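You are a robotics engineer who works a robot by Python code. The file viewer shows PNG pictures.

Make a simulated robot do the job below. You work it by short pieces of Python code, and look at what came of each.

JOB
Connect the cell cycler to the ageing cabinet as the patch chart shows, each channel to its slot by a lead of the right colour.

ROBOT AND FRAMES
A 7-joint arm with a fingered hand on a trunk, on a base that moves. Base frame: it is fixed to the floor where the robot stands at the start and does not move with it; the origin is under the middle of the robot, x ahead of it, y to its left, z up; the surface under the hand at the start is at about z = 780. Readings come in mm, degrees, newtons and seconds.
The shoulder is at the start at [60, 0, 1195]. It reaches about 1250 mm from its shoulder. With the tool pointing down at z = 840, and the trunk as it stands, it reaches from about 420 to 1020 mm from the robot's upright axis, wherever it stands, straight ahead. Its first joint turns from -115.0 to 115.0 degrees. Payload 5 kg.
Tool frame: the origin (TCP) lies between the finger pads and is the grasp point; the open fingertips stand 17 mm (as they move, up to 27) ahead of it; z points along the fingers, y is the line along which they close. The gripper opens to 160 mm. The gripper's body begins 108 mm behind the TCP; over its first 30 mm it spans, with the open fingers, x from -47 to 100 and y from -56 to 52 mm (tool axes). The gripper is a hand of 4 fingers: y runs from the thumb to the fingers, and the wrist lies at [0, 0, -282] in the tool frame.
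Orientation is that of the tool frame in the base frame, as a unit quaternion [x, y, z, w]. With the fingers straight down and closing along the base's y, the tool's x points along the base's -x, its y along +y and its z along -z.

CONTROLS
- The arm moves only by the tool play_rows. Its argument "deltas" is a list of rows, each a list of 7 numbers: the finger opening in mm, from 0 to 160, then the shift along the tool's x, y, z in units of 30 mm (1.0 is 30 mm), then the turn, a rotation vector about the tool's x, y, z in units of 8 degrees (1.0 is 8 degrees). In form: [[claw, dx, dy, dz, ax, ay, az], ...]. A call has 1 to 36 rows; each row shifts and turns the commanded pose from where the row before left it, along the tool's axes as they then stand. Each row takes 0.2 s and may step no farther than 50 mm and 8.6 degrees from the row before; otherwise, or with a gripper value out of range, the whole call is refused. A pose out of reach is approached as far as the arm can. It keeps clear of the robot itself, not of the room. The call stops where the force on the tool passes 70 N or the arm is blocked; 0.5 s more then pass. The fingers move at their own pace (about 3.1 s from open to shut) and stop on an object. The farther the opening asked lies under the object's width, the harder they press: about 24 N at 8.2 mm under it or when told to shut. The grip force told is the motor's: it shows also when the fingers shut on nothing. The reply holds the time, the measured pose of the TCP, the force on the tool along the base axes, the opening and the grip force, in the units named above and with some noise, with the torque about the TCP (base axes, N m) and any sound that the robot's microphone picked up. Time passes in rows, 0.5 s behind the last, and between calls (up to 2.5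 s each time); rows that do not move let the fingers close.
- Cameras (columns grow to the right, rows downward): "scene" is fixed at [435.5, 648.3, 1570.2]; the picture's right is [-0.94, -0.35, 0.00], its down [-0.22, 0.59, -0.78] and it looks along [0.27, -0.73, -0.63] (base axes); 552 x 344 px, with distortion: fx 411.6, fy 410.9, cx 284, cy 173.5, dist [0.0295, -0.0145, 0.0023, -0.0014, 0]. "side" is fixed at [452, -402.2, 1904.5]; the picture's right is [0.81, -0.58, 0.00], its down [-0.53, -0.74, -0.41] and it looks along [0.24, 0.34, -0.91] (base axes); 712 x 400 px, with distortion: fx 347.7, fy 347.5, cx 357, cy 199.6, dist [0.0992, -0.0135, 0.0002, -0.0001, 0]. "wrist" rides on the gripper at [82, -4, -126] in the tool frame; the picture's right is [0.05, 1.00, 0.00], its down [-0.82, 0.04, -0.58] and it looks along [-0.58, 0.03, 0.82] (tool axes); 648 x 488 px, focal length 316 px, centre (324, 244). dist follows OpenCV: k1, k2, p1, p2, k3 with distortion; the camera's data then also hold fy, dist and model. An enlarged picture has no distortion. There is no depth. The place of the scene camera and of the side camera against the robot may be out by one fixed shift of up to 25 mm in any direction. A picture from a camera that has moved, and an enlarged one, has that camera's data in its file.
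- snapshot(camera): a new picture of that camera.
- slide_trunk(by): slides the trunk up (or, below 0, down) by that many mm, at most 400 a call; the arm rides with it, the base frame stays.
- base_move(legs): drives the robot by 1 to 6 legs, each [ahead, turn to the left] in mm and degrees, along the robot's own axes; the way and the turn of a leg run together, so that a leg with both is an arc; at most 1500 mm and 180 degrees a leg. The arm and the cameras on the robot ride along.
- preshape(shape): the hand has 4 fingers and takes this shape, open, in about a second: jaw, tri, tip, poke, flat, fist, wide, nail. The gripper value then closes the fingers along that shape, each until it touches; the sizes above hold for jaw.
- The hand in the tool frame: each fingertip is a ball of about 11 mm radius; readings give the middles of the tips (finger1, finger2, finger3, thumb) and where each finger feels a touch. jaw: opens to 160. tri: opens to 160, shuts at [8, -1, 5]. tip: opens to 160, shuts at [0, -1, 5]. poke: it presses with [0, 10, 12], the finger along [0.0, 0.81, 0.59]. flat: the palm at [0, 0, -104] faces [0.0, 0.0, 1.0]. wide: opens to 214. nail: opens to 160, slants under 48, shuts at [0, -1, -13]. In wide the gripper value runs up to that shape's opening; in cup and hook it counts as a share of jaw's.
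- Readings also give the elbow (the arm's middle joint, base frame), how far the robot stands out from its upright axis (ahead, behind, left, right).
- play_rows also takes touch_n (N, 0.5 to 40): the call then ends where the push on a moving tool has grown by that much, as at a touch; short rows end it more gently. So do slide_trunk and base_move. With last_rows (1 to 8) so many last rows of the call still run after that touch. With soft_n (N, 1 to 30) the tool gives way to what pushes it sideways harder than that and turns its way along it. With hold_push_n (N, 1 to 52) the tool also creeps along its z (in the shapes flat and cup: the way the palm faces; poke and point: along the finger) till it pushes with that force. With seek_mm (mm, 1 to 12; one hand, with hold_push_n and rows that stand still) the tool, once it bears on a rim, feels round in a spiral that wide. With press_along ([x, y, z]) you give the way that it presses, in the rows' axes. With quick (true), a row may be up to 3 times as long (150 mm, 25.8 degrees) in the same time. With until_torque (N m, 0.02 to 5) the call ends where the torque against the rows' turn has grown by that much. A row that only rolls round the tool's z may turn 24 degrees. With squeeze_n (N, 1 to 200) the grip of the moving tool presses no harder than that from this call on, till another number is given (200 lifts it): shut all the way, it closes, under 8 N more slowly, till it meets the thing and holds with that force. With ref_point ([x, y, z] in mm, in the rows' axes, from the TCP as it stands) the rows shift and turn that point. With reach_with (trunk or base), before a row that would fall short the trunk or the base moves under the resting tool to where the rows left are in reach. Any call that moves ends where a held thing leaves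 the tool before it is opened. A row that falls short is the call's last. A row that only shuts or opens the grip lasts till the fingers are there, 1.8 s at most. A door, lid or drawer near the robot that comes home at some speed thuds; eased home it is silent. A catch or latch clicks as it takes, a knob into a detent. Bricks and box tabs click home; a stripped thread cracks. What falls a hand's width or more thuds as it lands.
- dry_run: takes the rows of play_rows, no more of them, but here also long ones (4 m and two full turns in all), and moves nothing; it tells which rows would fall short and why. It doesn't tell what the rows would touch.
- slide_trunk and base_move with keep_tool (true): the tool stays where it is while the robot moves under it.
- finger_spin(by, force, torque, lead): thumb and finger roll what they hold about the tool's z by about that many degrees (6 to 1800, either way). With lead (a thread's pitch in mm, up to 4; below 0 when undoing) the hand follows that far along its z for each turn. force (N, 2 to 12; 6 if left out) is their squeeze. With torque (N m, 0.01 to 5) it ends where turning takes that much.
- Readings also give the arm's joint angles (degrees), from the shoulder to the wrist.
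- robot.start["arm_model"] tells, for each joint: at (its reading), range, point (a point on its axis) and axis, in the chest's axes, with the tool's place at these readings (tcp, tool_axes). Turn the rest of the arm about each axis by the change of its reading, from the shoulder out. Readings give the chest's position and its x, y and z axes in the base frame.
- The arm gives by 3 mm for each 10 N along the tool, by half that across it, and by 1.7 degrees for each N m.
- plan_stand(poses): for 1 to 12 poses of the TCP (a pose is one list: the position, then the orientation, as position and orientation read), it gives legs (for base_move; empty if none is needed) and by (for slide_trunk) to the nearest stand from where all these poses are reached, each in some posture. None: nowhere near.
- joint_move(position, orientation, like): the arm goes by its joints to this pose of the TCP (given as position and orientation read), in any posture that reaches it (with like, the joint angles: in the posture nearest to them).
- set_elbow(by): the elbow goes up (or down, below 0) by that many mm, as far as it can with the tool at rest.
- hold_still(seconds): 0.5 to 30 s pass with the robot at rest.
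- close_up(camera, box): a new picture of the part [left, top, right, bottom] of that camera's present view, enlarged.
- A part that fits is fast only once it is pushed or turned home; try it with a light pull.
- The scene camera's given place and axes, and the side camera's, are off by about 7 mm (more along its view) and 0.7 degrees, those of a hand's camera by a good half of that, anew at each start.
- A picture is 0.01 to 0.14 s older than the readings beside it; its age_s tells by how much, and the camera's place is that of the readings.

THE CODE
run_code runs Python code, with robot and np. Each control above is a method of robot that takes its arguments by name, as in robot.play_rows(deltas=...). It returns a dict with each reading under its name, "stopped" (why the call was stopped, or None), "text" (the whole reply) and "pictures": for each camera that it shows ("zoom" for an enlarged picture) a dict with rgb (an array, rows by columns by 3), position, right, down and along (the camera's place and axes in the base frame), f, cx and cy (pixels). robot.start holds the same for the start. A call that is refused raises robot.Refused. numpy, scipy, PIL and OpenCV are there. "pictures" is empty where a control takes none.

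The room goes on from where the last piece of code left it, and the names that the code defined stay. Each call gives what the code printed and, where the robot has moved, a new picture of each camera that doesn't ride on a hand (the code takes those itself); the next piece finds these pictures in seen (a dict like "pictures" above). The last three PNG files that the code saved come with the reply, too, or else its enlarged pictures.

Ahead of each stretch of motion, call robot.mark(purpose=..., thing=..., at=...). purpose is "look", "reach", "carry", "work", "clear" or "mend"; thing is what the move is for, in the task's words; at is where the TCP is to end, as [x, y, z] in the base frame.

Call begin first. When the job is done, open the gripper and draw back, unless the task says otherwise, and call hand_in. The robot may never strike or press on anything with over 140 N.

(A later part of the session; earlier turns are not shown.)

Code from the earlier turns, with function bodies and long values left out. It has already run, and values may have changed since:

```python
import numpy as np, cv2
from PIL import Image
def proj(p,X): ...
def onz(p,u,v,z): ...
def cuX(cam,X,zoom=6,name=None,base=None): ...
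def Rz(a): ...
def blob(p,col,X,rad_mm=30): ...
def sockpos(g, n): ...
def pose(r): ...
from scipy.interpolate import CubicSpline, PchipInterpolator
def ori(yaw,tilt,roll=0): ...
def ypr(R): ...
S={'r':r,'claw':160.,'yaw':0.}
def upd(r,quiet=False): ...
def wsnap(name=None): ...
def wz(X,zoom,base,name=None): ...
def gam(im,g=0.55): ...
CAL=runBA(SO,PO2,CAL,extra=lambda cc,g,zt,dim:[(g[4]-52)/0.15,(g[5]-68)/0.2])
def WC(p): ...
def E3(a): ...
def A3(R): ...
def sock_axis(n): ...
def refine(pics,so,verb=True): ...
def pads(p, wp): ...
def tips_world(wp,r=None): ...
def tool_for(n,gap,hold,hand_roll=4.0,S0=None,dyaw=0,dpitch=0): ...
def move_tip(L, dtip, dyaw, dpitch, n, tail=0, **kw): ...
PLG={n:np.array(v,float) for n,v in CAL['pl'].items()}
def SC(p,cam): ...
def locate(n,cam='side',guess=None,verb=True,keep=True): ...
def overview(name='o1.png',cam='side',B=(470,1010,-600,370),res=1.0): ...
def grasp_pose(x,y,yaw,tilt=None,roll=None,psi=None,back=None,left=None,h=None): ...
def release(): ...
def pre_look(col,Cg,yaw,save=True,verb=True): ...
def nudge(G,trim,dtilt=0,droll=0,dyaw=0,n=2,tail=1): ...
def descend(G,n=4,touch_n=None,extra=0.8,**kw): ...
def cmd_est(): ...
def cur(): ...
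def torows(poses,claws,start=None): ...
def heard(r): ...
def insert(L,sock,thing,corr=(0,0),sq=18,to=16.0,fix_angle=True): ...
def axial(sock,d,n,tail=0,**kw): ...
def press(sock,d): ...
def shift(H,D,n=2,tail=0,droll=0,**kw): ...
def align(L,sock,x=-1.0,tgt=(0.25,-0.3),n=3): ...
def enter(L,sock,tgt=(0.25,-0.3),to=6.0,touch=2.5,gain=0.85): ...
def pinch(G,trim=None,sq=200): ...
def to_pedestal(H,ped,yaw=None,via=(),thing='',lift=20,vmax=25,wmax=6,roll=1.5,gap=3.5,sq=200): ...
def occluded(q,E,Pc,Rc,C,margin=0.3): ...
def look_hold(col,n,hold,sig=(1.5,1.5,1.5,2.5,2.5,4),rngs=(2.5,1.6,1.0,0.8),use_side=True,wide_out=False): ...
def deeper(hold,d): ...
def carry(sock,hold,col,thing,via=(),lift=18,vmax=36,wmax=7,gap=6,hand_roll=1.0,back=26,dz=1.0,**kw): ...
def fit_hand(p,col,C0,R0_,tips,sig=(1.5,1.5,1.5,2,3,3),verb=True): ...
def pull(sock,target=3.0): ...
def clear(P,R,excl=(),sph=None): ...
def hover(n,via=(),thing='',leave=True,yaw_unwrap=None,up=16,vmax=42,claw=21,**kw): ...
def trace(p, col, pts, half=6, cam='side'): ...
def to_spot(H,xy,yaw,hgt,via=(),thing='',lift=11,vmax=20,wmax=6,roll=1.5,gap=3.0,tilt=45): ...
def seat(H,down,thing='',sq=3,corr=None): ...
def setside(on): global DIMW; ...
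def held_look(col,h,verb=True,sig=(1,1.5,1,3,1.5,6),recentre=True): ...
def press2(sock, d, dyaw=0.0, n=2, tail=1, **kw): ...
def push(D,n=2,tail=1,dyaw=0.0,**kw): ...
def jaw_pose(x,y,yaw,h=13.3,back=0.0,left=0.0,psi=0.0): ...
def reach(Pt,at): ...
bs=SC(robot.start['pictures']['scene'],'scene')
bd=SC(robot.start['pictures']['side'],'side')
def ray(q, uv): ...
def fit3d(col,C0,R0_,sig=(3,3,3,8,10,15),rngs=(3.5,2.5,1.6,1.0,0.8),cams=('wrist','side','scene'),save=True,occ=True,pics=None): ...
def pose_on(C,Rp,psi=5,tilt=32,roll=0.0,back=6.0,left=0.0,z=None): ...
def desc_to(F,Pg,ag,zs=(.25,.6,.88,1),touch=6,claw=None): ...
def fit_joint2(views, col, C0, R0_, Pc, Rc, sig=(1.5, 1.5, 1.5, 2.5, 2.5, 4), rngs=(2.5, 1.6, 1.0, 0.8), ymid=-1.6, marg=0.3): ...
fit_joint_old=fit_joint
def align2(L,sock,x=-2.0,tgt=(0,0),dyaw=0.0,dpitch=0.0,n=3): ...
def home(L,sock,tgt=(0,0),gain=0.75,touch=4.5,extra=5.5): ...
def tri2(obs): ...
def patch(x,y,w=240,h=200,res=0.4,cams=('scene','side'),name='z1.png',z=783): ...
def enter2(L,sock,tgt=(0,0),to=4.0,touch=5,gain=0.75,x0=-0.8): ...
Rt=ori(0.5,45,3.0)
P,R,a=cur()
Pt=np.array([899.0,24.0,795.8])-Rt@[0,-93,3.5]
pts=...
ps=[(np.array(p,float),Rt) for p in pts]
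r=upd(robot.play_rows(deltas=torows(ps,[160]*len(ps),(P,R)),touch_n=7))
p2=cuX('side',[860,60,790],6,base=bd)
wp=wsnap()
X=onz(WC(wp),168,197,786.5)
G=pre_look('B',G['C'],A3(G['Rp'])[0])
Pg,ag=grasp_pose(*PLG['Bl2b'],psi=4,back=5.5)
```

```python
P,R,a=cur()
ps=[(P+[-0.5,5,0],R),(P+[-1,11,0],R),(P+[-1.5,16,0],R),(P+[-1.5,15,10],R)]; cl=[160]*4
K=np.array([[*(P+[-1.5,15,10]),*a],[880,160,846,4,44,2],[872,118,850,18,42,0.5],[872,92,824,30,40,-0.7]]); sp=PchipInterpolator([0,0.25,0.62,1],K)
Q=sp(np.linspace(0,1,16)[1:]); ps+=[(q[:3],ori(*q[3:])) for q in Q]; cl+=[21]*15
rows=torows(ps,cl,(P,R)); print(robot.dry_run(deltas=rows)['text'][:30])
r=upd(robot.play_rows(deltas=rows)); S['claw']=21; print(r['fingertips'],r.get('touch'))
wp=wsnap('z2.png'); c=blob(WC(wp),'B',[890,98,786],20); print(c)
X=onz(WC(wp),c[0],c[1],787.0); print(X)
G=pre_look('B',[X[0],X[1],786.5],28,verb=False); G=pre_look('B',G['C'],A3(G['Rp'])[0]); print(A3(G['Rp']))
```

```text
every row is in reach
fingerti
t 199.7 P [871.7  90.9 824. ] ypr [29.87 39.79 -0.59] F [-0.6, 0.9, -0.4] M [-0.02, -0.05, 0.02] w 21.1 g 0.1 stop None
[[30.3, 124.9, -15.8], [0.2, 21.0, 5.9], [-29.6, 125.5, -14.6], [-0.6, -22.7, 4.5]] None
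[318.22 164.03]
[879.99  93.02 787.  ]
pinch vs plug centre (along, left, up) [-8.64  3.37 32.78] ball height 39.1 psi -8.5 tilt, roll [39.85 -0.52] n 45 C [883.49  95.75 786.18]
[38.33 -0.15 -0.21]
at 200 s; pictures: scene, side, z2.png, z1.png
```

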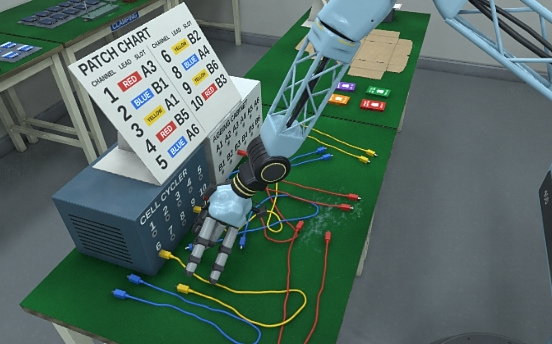

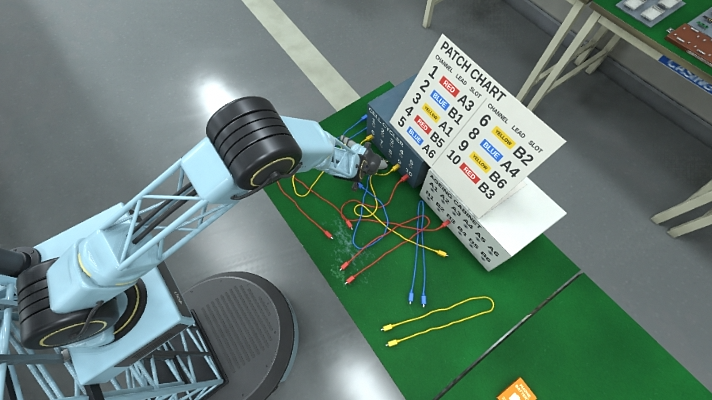

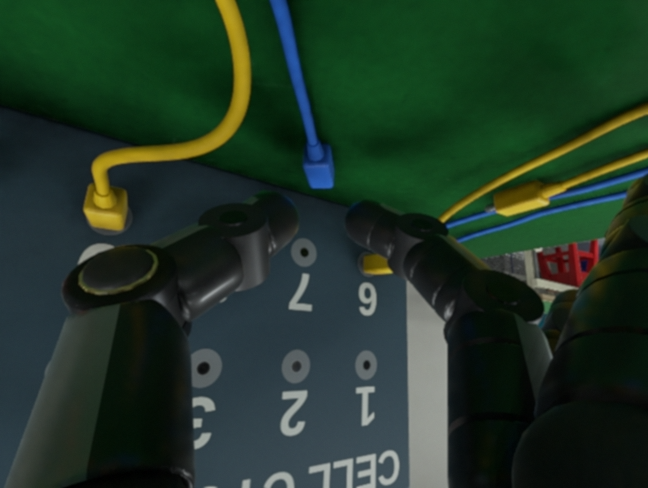

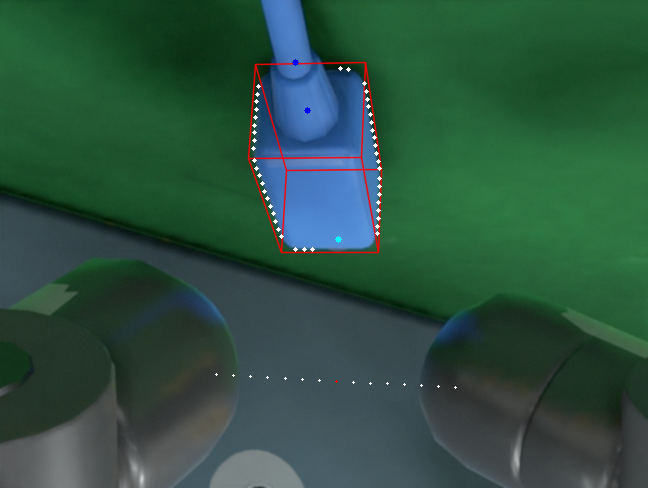

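```python
PLG['Bl2b']=np.array([*G['C'][:2],A3(G['Rp'])[0]])
for tl in (45,40,37,34):
    Pq,aq=grasp_pose(*PLG['Bl2b'],psi=3,tilt=tl); print(tl,clear(Pq,ori(*aq),['Bl2b']),(Pq+ori(*aq)@[30,124,-14]))
G['kw']=dict(psi=3,tilt=37,roll=-0.3); G['n']='Bl2b'
robot.mark(purpose='mend',thing='fallen blue plug: pick it up again',at=[float(x) for x in grasp_pose(*PLG['Bl2b'],psi=3,tilt=37)[0]])
G=descend(G,n=5,extra=0.6)
```

```text
45 [(-4.1, '9', 2), (-1.1, '9', 2), (21.2, 'cycler', 2)] [768.1  164.4  786.53]
40 [(-0.6, '9', 2), (-0.5, '9', 2), (18.2, 'cycler', 2)] [767.66 164.06 789.58]
37 [(0.4, '9', 2), (1.8, '9', 2), (16.2, 'cycler', 2)] [767.5  163.95 791.43]
34 [(1.6, '9', 2), (4.2, '9', 2), (14.2, 'cycler', 2)] [767.41 163.9  793.28]
t 201.4 P [875.6  92.3 800.4] ypr [41.25 37.45 -0.53] F [1.0, 0.7, 0.7] M [0.02, 0.01, -0.02] w 21.1 g 0.0 stop None
shift [  2.58  -0.29 -24.83] touch None
pinch vs plug centre (along, left, up) [-5.51  2.8   8.28] ball height 14.6 psi 2.5 tilt, roll [37.46 -0.42] n 39 C [884.8   95.68 787.06]
at 201 s; pictures: scene, side, z1.png
```

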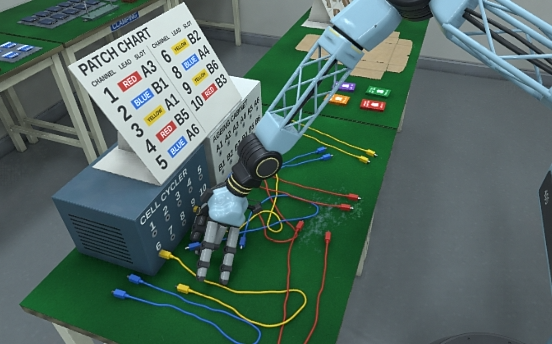

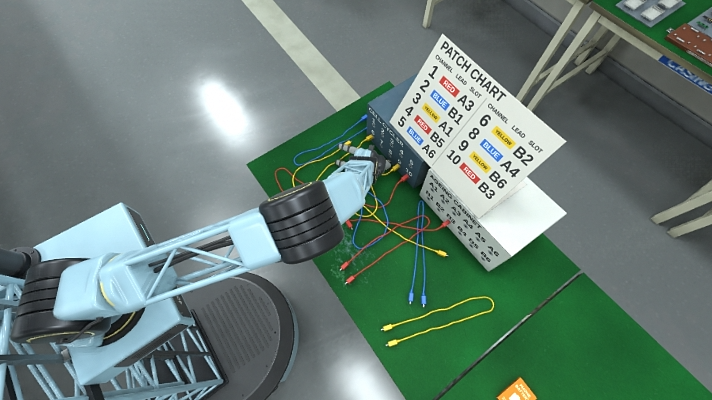

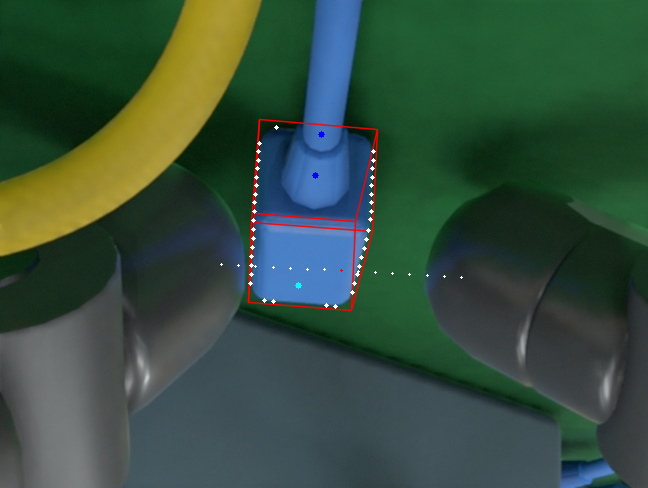

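```python
H=pinch(G,trim=[-1.5,-0.7,-0.9])
```

```text
t 203.0 P [873.9  91.8 799.1] ypr [41.36 37.12 -0.06] F [-0.5, -0.8, 3.9] M [0.19, 0.23, 0.09] w 9.2 g 24.2 stop None
[[29.9, 119.2, -10.2], [0.2, 13.2, 5.0], [-30.3, 112.8, -4.7], [0.1, -15.5, 2.5]] [[36.0, 119.9, -2.7], [1.2, 5.8, 5.9], None, [2.2, -8.2, 6.4]]
held: pinch vs plug [-7.14  1.01  7.49] plug ypr [37.65  0.58  3.83] psi 3.7 edge offsets thumb/finger 1.59 0.67 n 17
at 203 s; pictures: scene, side, z1.png
```

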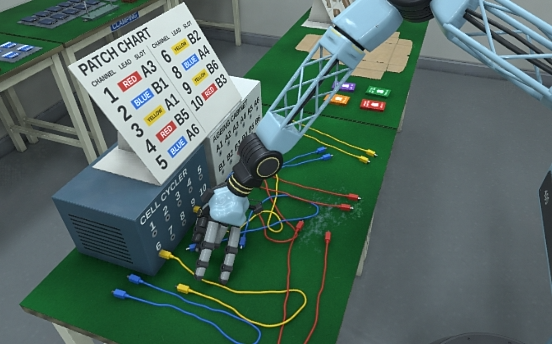

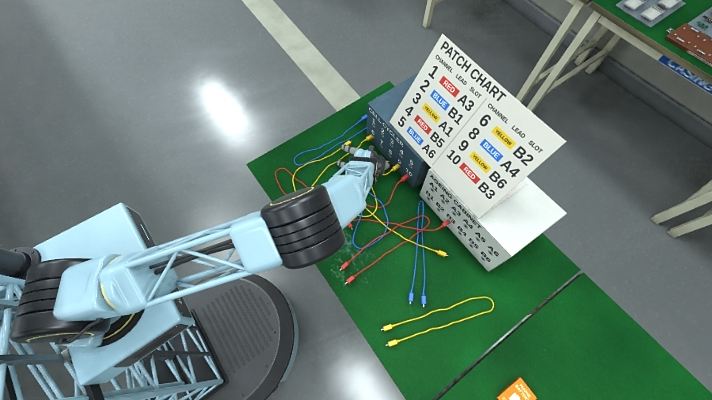

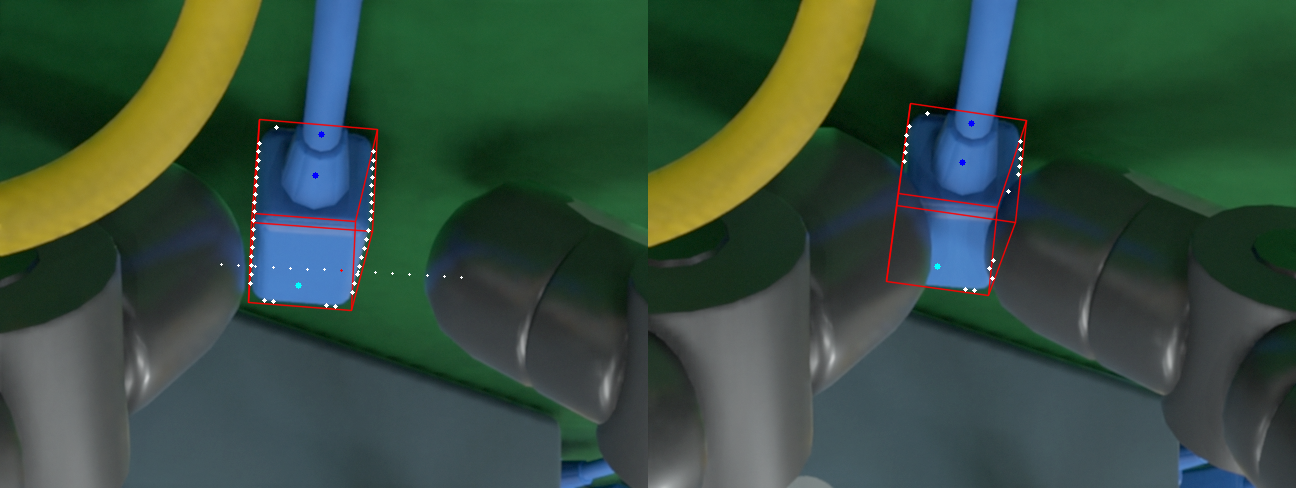

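```python
H2=to_spot(H,PLG['Y1a'][:2]-[1.0,0],18,12.7,via=[[858,140,838,32,41,1.0]],thing='blue plug onto a rest for a deeper grip',lift=14,vmax=26,roll=2.5)
wp=wsnap(); b=wz(H2['C']+[0,0,-6],3,wp); Image.fromarray(np.hstack([H2['im'],gam(b['rgb'],.7)])).save('z1.png')
```

```text
t 205.2 P [835.3 210.  815.2] ypr [18.45 44.81  2.5 ] F [-0.2, -0.6, 0.3] M [-0.01, 0.02, 0.02] w 8.9 g 10.9 stop None
8 [836.42 211.96 814.7 ] [[29.7, 91.9, 5.2], [-0.2, 13.0, 6.0], [-30.5, 92.1, 5.0], [0.4, -17.1, 3.2]] [None, [1.5, 6.1, 5.8], None, [3.1, -6.7, 6.8]]
held: pinch vs plug [-7.22  1.26  8.33] plug ypr [14.75 -6.13  7.25] psi 3.7 edge offsets thumb/finger 2.55 1.41 n 17
pinch point [842.35 210.62 802.77] error [-0.24 -1.95]
at 207 s; pictures: scene, side, z1.png
```

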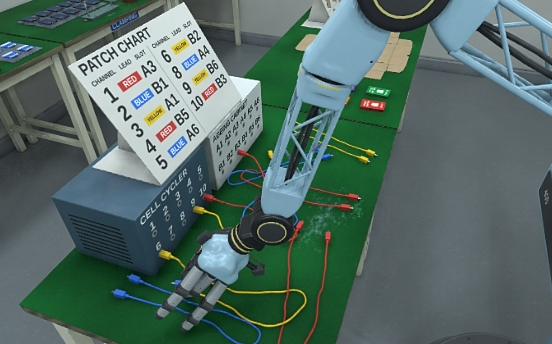

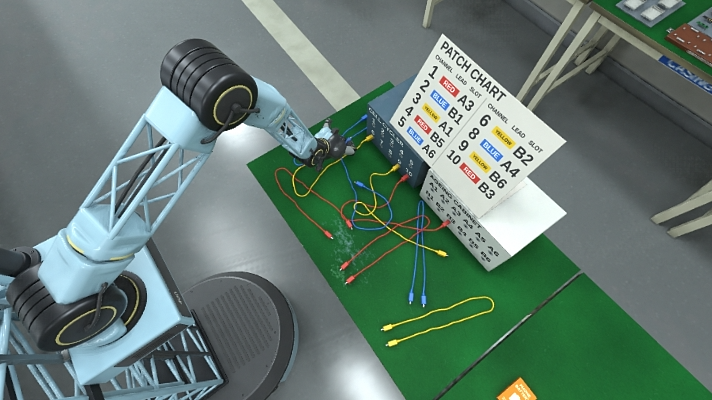

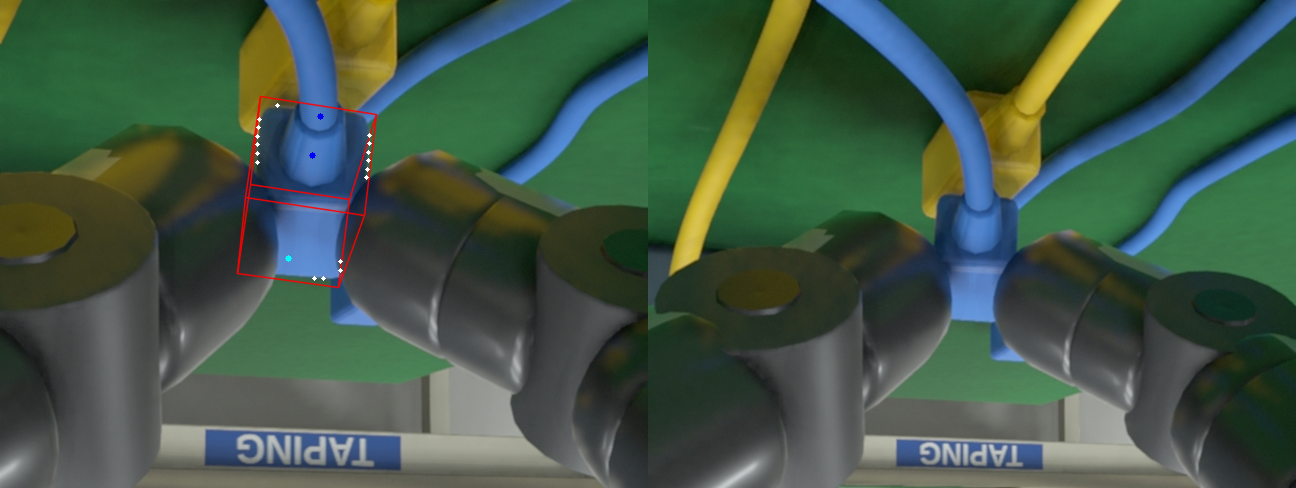

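```python
Z=seat(H2,10.0,thing='blue plug: deeper grip on the rest')
hold=deeper(H2['hold'],5.8); hold=(hold[0],Z['Rc'].T@E3([A3(H2['Rp'])[0]-1,-1,2]))
H3=held_look('B',hold,sig=(1,1.5,2,3,3,4)); Image.fromarray(np.hstack([H3['im'],H3['raw']])).save('z2.png')
```

```text
t 208.3 P [837.6 211.  815.3] ypr [18.46 45.42  2.4 ] F [-0.3, -0.3, 4.6] M [-0.01, 0.0, 0.01] w 9.4 g 4.0 stop stopped in row 5: the force on the tool changed by as much as was asked; the commanded pose now lies on the row's line, as far along as the tool got
[[29.8, 106.5, -1.3], [-0.3, 12.7, 4.4], [-29.7, 107.4, -1.0], [0.4, -17.1, 3.2]] [None, [4.4, 6.4, 9.2], None, [3.6, -7.1, 7.7]]
held: pinch vs plug [-7.45  2.91  0.42] plug ypr [16.41 -0.63  2.35] psi 2.0 edge offsets thumb/finger -5.95 -5.92 n 10
at 208 s; pictures: scene, side, z1.png, z2.png
```

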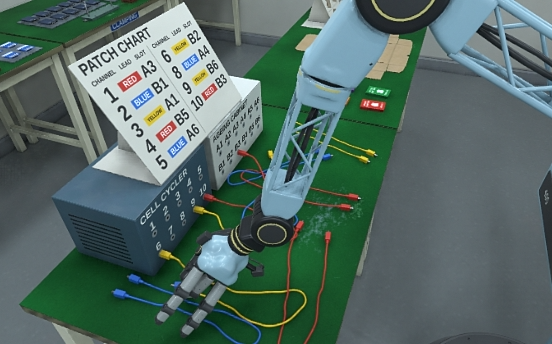

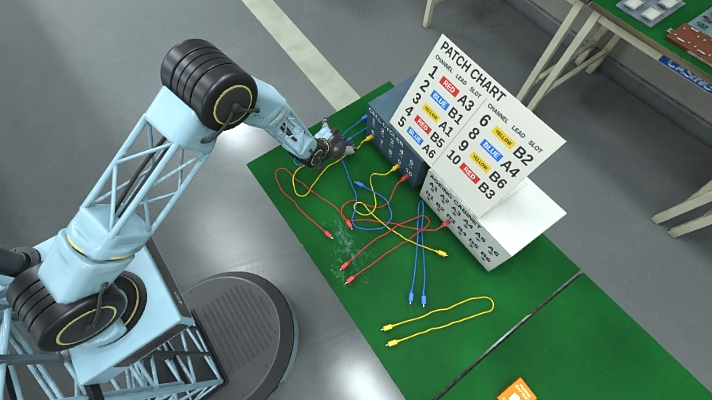

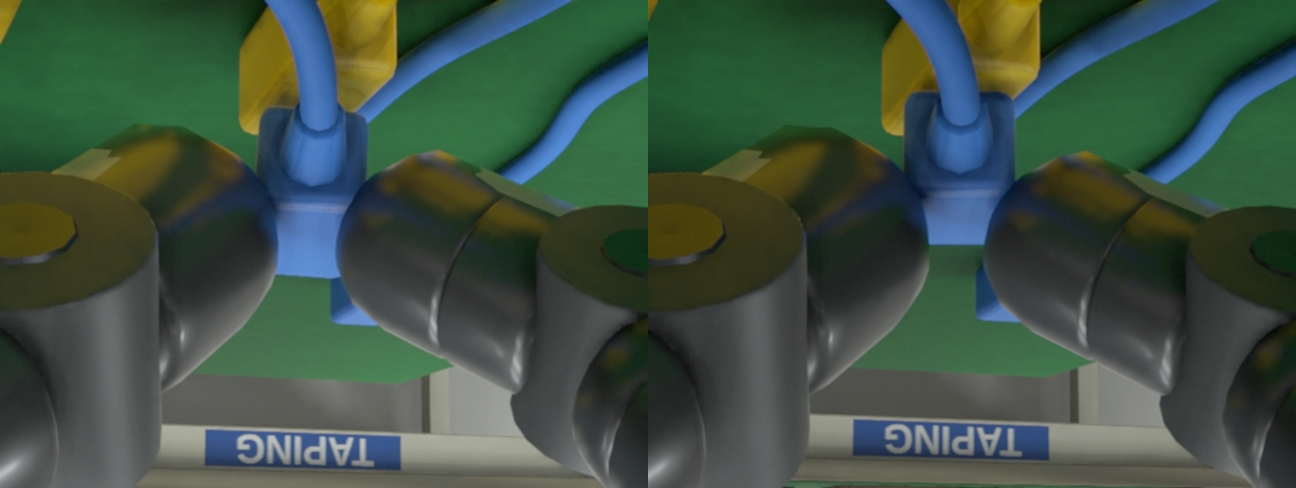

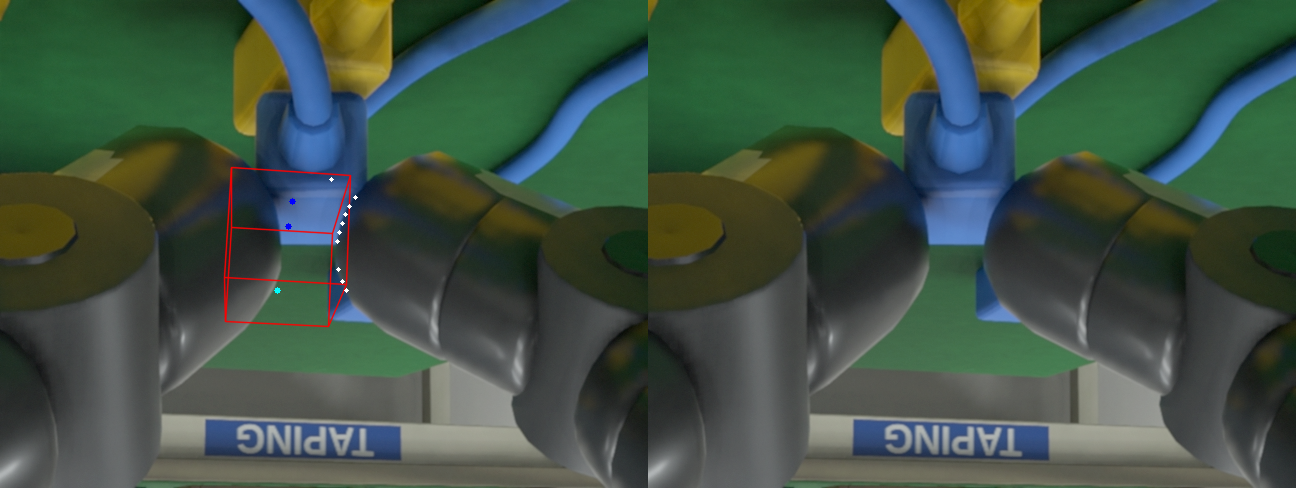

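```python
P,R,a=cur(); P=pose(S['r'])[0]+[0,0,-0.8]
ps=[(P+[0,0,d],R) for d in (0,-2.5,-5.5,-7.6)]
r=upd(robot.play_rows(deltas=torows(ps,[17]*4,(P,R)),touch_n=9)); S['claw']=17; print(r['fingertips'],r.get('touch'))
Cg=H2['C']+[0.5,1.0,-3.3]; G=pre_look('B',Cg,15)
```

```text
t 210.2 P [835.4 210.8 806.9] ypr [18.46 45.31  2.42] F [0.4, -0.5, -0.1] M [0.04, -0.02, -0.02] w 15.6 g 0.0 stop None
[[29.8, 106.5, -1.3], [0.0, 17.2, 6.1], [-29.7, 107.4, -1.0], [0.5, -19.5, 4.5]] [None, [-3.7, 9.1, 8.9], None, None]
pinch vs plug centre (along, left, up) [-6.   -0.71  4.22] ball height 10.6 psi 6.7 tilt, roll [45.38  2.36] n 22 C [845.67 213.44 798.66]
at 210 s; pictures: scene, side, z1.png
```

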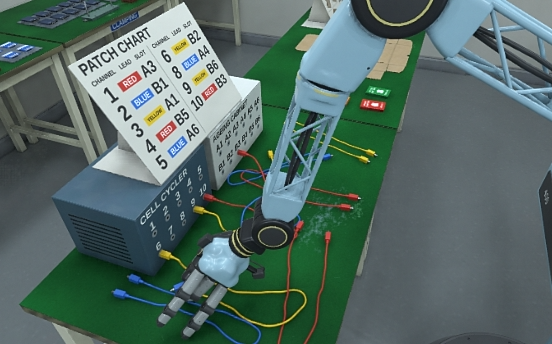

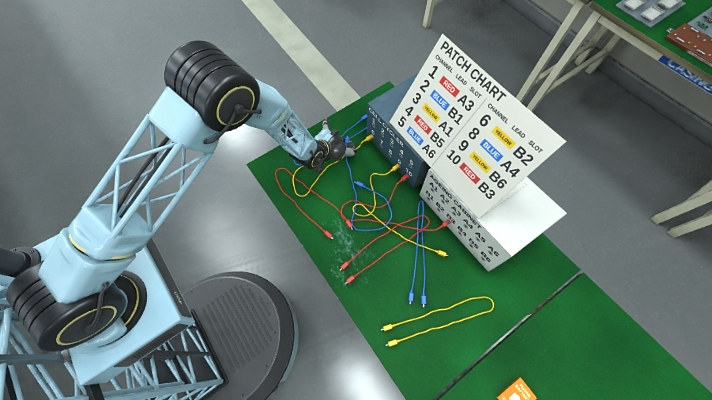

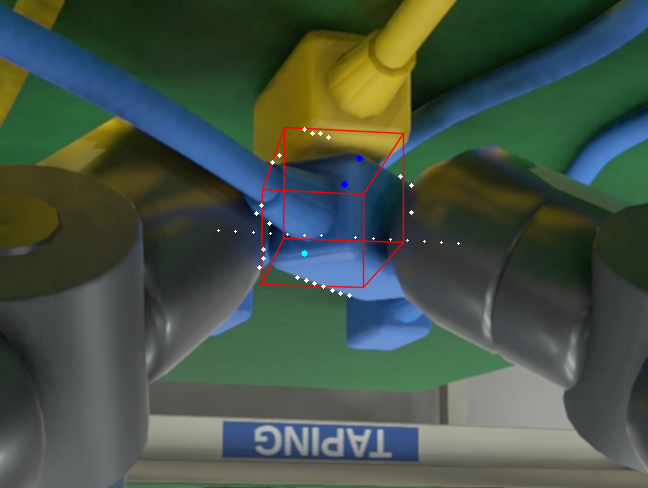

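```python
wp=wsnap(); a1=wz([840,208,799],3,wp); p2=cuX('side',[840,205,800],6,base=bd); p1=cuX('scene',[840,205,800],6,base=bs)
qs=SC(p2,'side'); u,v_=proj(qs,[840,205,800]).astype(int)
c2=cv2.resize(p2['rgb'][v_-60:v_+62,u-70:u+70],None,fx=4,fy=4,interpolation=cv2.INTER_CUBIC)
Image.fromarray(np.hstack([gam(a1['rgb'],.7),gam(c2,.8)])).save('z1.png'); Image.fromarray(cv2.resize(p1['rgb'],None,fx=1.6,fy=1.6,interpolation=cv2.INTER_CUBIC)).save('z2.png'); print(u,v_)
```

```text
355 197
at 210 s; pictures: z1.png, z2.png
```

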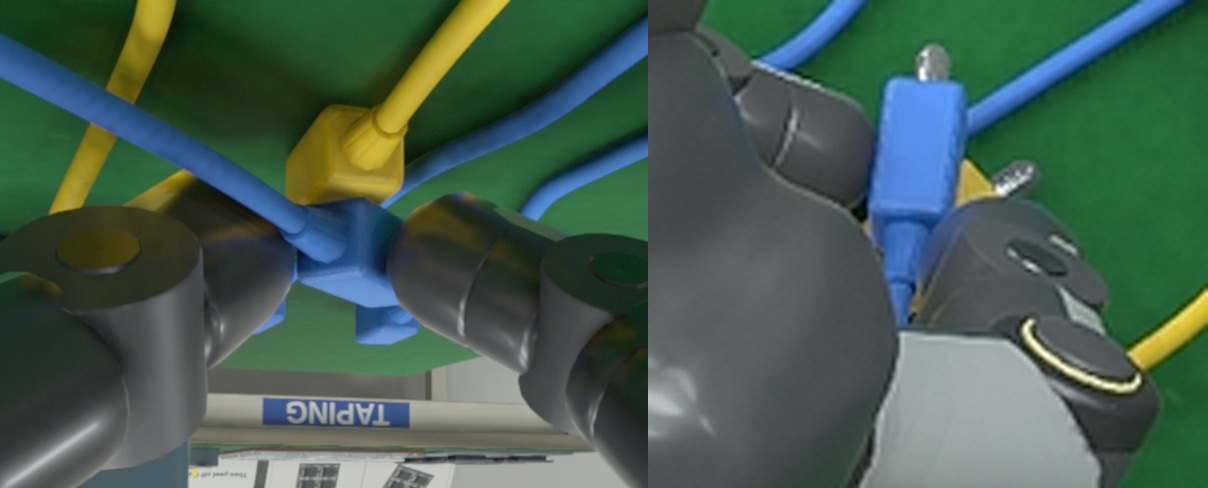

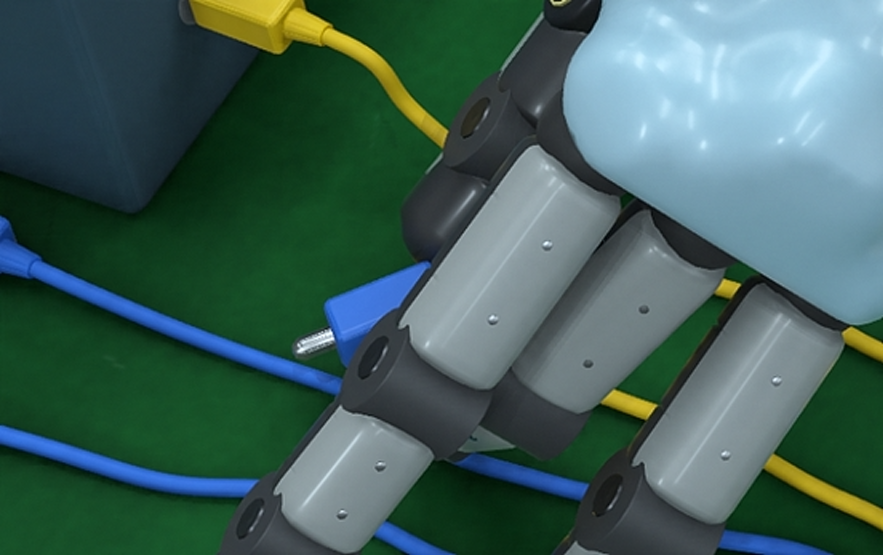

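```python
qs=SC(p2,'side'); o=np.array([u-70,v_-60]); 
T=onz(qs,*(o+np.array([906-648,222])/4),802); Nn=onz(qs,*(o+np.array([927-648,88])/4),802); print(T,Nn,np.degrees(np.arctan2(*(Nn-T)[1::-1])))
fit_joint=fit_joint_old
F=fit3d('B',np.array([*((T+Nn)/2)[:2],799.5]),E3([50,0,0]),sig=(3,3,2,8,8,10),occ=False)
pin=F['Pc']+F['Rc']@[0,-1.2,5]; print('pinch vs plug',F['Rp'].T@(pin-F['C']))
```

```text
[838.28 209.23 802.  ] [855.52 228.04 802.  ] 47.484857174306036
C [846.46 218.15 800.25] ypr [49.14 -0.16 -0.99] edges [30, 51, 31] fit [-0.66  0.03  0.75 -0.86 -0.16 -0.99] pin tip [861.6  235.66 800.32]
pinch vs plug [-9.28  0.55  2.66]
at 210 s; pictures: z1.png
```

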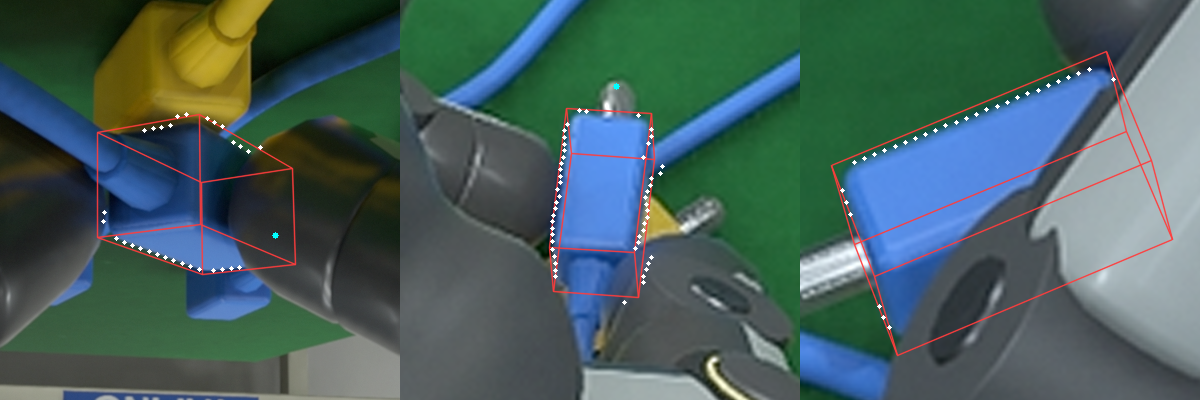

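```python
def around(F,yaw,tilt,roll,along,left,up,n=6,claw=None,touch=8):
    Pc,Rc=F['Pc'],F['Rc']; pin=Pc+Rc@[0,-1.2,5]; a=ypr(Rc); tgt=F['C']+F['Rp']@np.array([along,left,up],float); ps=[]
    for i in range(n):
        k=(i+1)/n; R=ori(*(a+k*(np.array([yaw,tilt,roll])-a))); kz=min(1,3*k)
        ps.append((pin+(tgt-pin)*[k,k,kz]-R@[0,-1.2,5],R))
    c=S['claw'] if claw is None else claw
    r=upd(robot.play_rows(deltas=torows(ps,[c]*n,(Pc,Rc)),touch_n=touch)); S['claw']=c; print(r['fingertips'],r.get('touch')); return r
r=around(F,55,43.5,2.6,-7.0,0.3,4.3,n=6)
F=fit3d('B',F['C'],F['Rp'],sig=(3,3,1.5,8,4,5),occ=False,cams=('wrist','side'))
pin=F['Pc']+F['Rc']@[0,-1.2,5]; print('pinch vs plug',F['Rp'].T@(pin-F['C']))
```

```text
t 212.2 P [837.6 210.5 809.1] ypr [54.54 42.79  3.03] F [-0.2, 0.4, -0.6] M [-0.05, -0.01, -0.03] w 16.6 g 0.2 stop None
[[29.9, 108.9, -3.2], [0.0, 17.2, 6.1], [-30.4, 110.2, -3.0], [0.1, -21.2, 3.7]] None
C [841.34 216.82 799.87] ypr [59.22 -0.72 -3.08] edges [33, 17] fit [-4.35  3.01 -0.32 10.06 -0.73 -2.07] pin tip [853.19 236.71 800.16]
pinch vs plug [-4.37  0.03  4.29]
at 212 s; pictures: scene, side, z1.png
```

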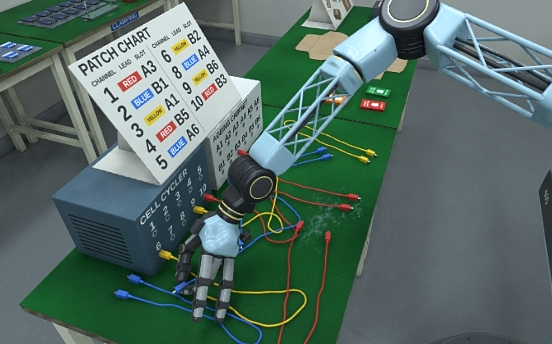

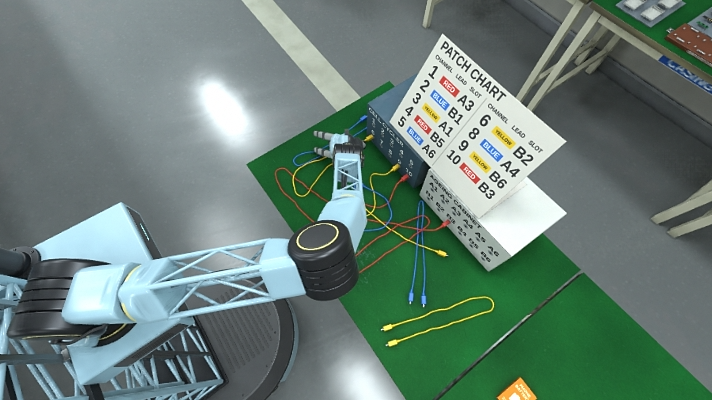

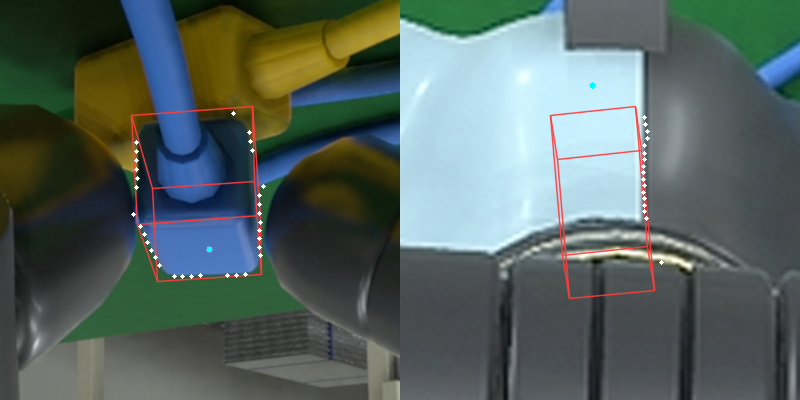

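```python
F=fit3d('B',F['C']+F['Rp'][:,0]*2,F['Rp'],sig=(3,2,1.0,4,2,3),occ=False,cams=('wrist','scene'))
pin=F['Pc']+F['Rc']@[0,-1.2,5]; d=F['Rp'].T@(pin-F['C']); print('pinch vs plug',d)
```

```text
C [842.84 219.03 800.05] ypr [58.63  2.38 -5.42] edges [35, 46] fit [ 0.67 -0.16  0.14 -0.42  3.13 -2.34] pin tip [854.88 238.78 799.09]
pinch vs plug [-7.25 -0.02  3.77]
at 212 s; pictures: z1.png
```

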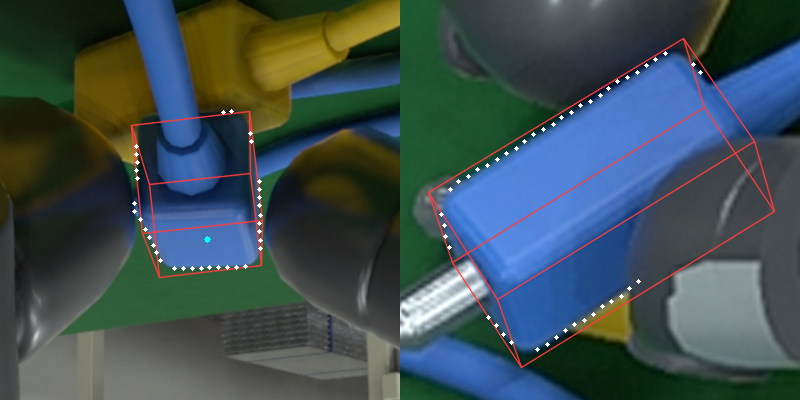

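```python
Pc,Rc=F['Pc'],F['Rc']; pin=Pc+Rc@[0,-1.2,5]; a=ypr(Rc); ps=[]
for k in (.5,1,1):
    R=ori(*(a+k*np.array([11,1.5,-0.8]))); ps.append((pin+k*(F['Rp']@[0.6,0,-0.5])-R@[0,-1.2,5],R))
r=upd(robot.play_rows(deltas=torows(ps,[17,17,0],(Pc,Rc)),squeeze_n=200)); S['claw']=0; print(r['fingertips'],r.get('touch'))
P1,R1=ps[-1]; H=held_look('B',(R1.T@(F['C']-P1),R1.T@E3([60,1,-1])),sig=(1.5,1.5,1.5,4,3,5)); Image.fromarray(np.hstack([H['im'],H['raw']])).save('z1.png')
```

```text
t 214.0 P [840.2 211.2 807.7] ypr [65.62 44.5   2.33] F [0.1, 0.6, 0.0] M [0.02, -0.02, -0.02] w 6.8 g 24.1 stop None
[[30.9, 118.2, -9.9], [0.2, 14.2, 5.8], [-29.9, 119.1, -10.9], [0.1, -16.1, 3.9]] [None, [0.5, 5.6, 6.2], None, [0.8, -6.7, 4.5]]
held: pinch vs plug [-5.95  1.99  3.88] plug ypr [63.91 -2.96 -0.72] psi 1.8 edge offsets thumb/finger -2.83 -2.11 n 12
at 214 s; pictures: scene, side, z1.png
```

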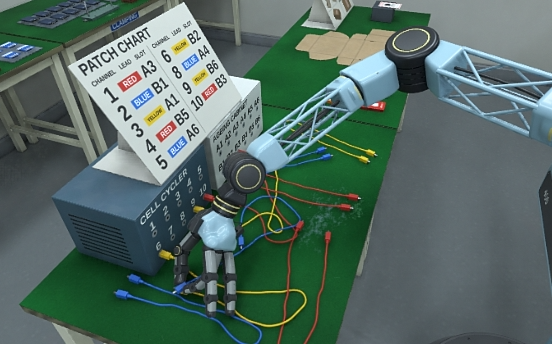

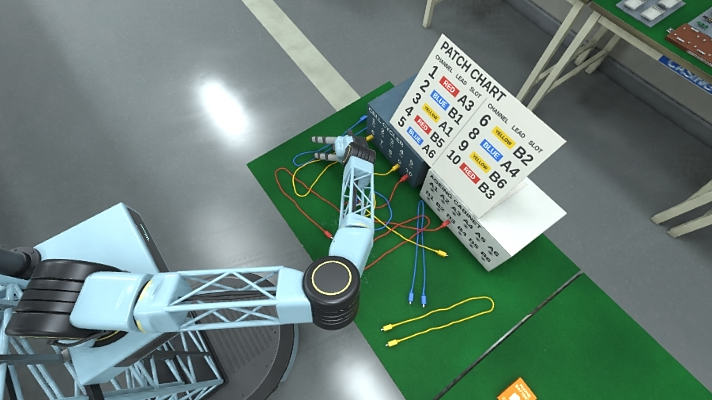

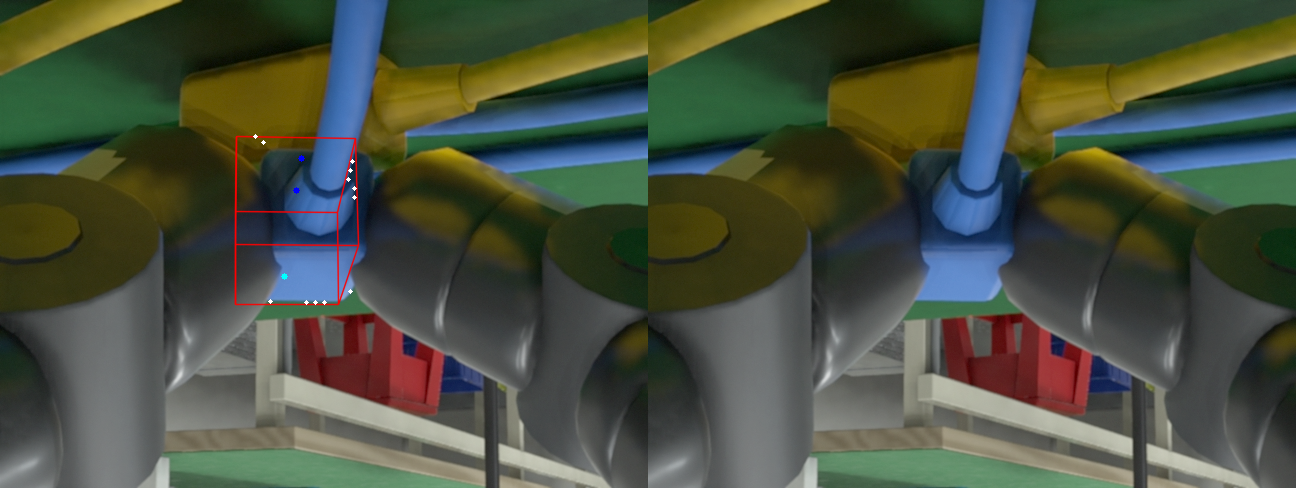

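```python
def hold_from(Rc,psi,along,up,pitch=0.0,roll=0.0,ymid=-1.6):
    Rp=E3([ypr(Rc)[0]-psi,pitch,roll]); c=Rc@np.array([0,ymid,5.])-Rp@np.array([along,0,up],float)
    return (Rc.T@c,Rc.T@Rp)
hold=hold_from(H['Rc'],5.5,-6.5,3.4,0,1.0)
fit_joint=fit_joint2
L=carry('8',hold,'B','blue plug to channel 8',via=[[832,135,858,40,45,1.5],[845,68,848,12,45,1]],lift=22,gap=7,back=20,sig=(2,2,2,3,3,4))
```

```text
rows 12 target [888.03  62.13 830.74] [ 5.89 44.37  1.  ]
t 217.4 P [886.6  60.3 828.9] ypr [ 6.14 44.66  1.07] F [0.1, 0.4, -0.7] M [-0.02, -0.02, 0.01] w 7.6 g 10.7 stop None
[[30.2, 94.5, 5.3], [0.2, 14.2, 5.8], [-29.9, 93.9, 5.0], [-0.1, -16.0, 2.8]] [None, [0.3, 6.9, 5.5], None, [0.2, -6.5, 4.4]]
sockets ['2', '3'] ['2', '3', '4', '5', '7', '8'] edges [9, 20] fit [-0.37  0.78  0.07  4.65 -0.34 -1.21]
plug ypr [ 5.23 -0.6  -1.62] hand [ 6.08 44.65  0.93] pinch vs plug [-6.15 -0.75  3.35] TIP-SOCKET [-9.46  0.84 -0.16] sd 0.47 0.20
at 218 s; pictures: scene, side, z1.png
```

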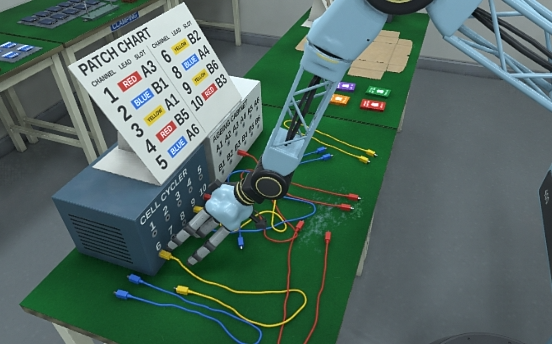

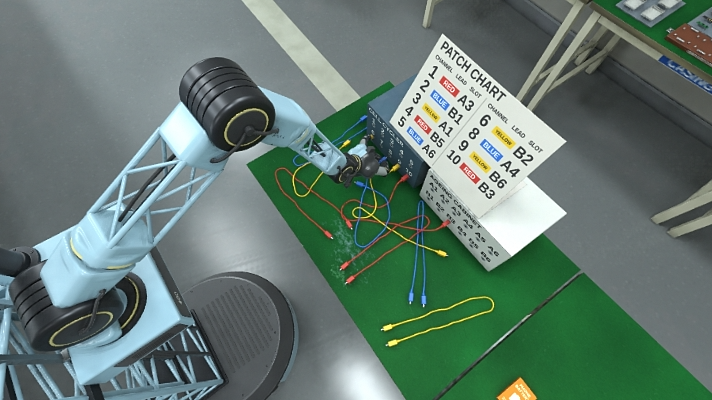

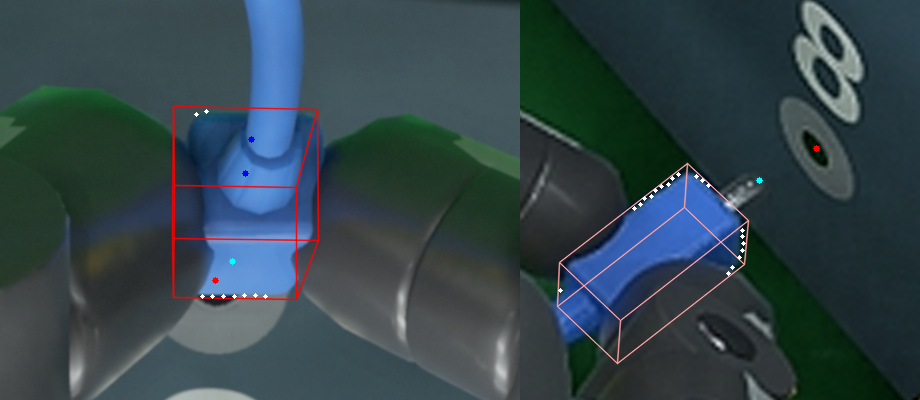

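```python
def bigside(L,name='z2.png',s=7):
    b=L['b']; qs=SC(b,'side'); u,v_=proj(qs,L['tip']).astype(int)
    Image.fromarray(cv2.resize(b['rgb'][v_-35:v_+45,u-65:u+35],None,fx=s,fy=s,interpolation=cv2.INTER_CUBIC)).save(name)
robot.mark(purpose='work',thing='blue plug into channel 8',at=[float(x) for x in L['Pc']+[19,-1,0]])
r=align2(L,'8',x=-3.0,tgt=(-0.2,0),dyaw=-1.0,n=2)
hold=(L['hold'][0],L['hold'][1]@E3([-2,0,2]))
L=look_hold('B','8',hold,sig=(1.2,1.2,1.2,1.2,2,2),rngs=(1.6,1.2,0.8,0.7)); bigside(L)
```

```text
t 218.4 P [892.5  60.4 829.2] ypr [ 5.23 44.65  0.95] F [-0.3, 0.7, 0.3] M [-0.05, -0.01, -0.02] w 7.1 g 10.9 stop None
sockets ['2', '3'] ['2', '3', '4', '5', '7', '8'] edges [10, 21] fit [-0.47 -0.13 -0.13  0.65  0.33 -0.38]
plug ypr [ 3.08 -0.42  0.1 ] hand [ 5.27 44.75  1.  ] pinch vs plug [-5.68 -0.67  3.47] TIP-SOCKET [-3.68 -0.14  0.  ] sd 0.35 0.20
at 218 s; pictures: scene, side, z1.png, z2.png
```

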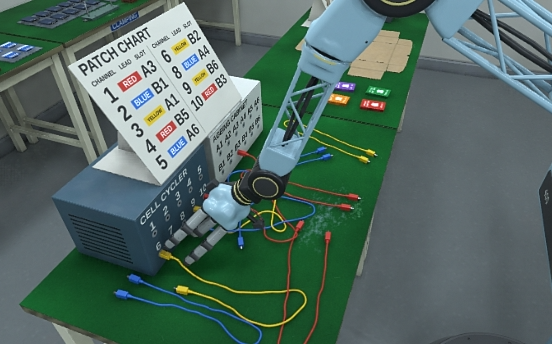

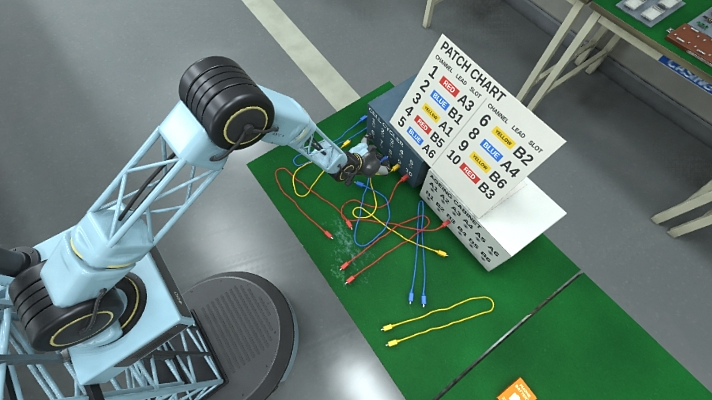

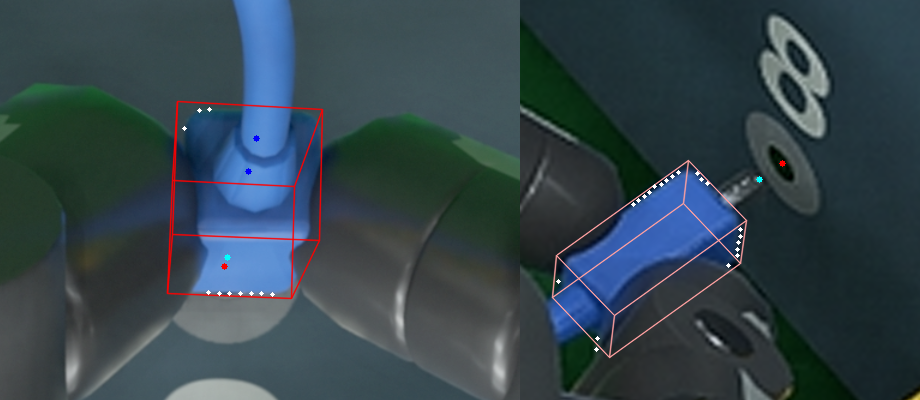

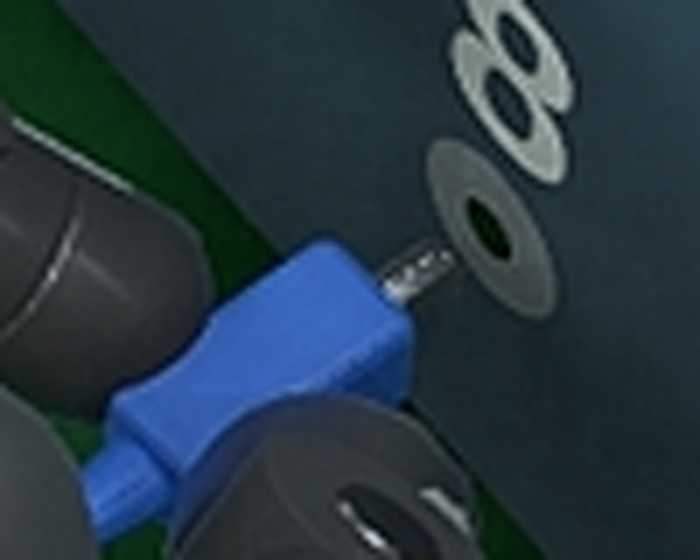

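```python
def stroke(L,sock,tgt=(0,0),gain=0.7,extra=5.5,touch=16):
    S0=sockpos(CAL['g'],sock); Ax=Rz(sock_axis(sock)); Pc,Rc,tip=L['Pc'],L['Rc'],L['tip']
    e=Ax.T@(tip-S0); de=(np.array(tgt)-e[1:])*gain; de[np.abs(de)<0.2]=0
    x0=min(-1.2,e[0]+2.0); xs=[x0]+list(np.arange(x0+1.4,4.0,1.4)); xs+=list(np.linspace(xs[-1],9.5+extra,7)[1:]); xs+=[xs[-1]]
    ps=[(Pc+Ax@np.array([x-e[0],*de]),Rc) for x in xs]
    r=upd(robot.play_rows(deltas=torows(ps,[0]*len(ps),(Pc,Rc)),touch_n=touch)); print(heard(r),r.get('touch')); return r
r=stroke(L,'8',tgt=(-0.1,0))
if heard(r): print('pull',pull('8',4.0))
L2=look_hold('B','8',L['hold'],sig=(1.2,1.2,1.2,1.2,2,2),rngs=(1.6,1.2,0.8,0.7))
```

```text
t 221.0 P [905.6  61.1 829.8] ypr [ 5.88 44.4   1.07] F [-12.8, -3.7, 1.4] M [0.01, -0.05, 0.33] w 7.2 g 24.5 stop None
['heard: snap'] [None, [0.6, 7.4, 6.4], [-37.6, 96.7, 10.0], [-0.1, -6.1, 3.4]]
t 222.1 P [903.4  61.1 829.3] ypr [ 5.54 44.75  0.82] F [2.5, -2.1, -0.6] M [-0.05, -0.02, 0.2] w 6.8 g 24.0 stop None
[] [1.73, -2.05, -1.2] [None, [0.6, 7.2, 5.9], [-36.9, 94.3, 10.6], [0.4, -6.1, 4.4]]
pull 1.73
sockets ['2', '3'] ['2', '3', '4', '5', '7'] edges [9, 20] fit [-0.08 -0.    0.14  0.36  0.54 -0.49]
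plug ypr [ 3.82  0.08 -0.47] hand [ 5.65 44.79  0.93] pinch vs plug [-5.64 -0.66  3.26] TIP-SOCKET [8.41 0.63 0.24] sd 0.35 0.22
at 222 s; pictures: scene, side, z1.png
```

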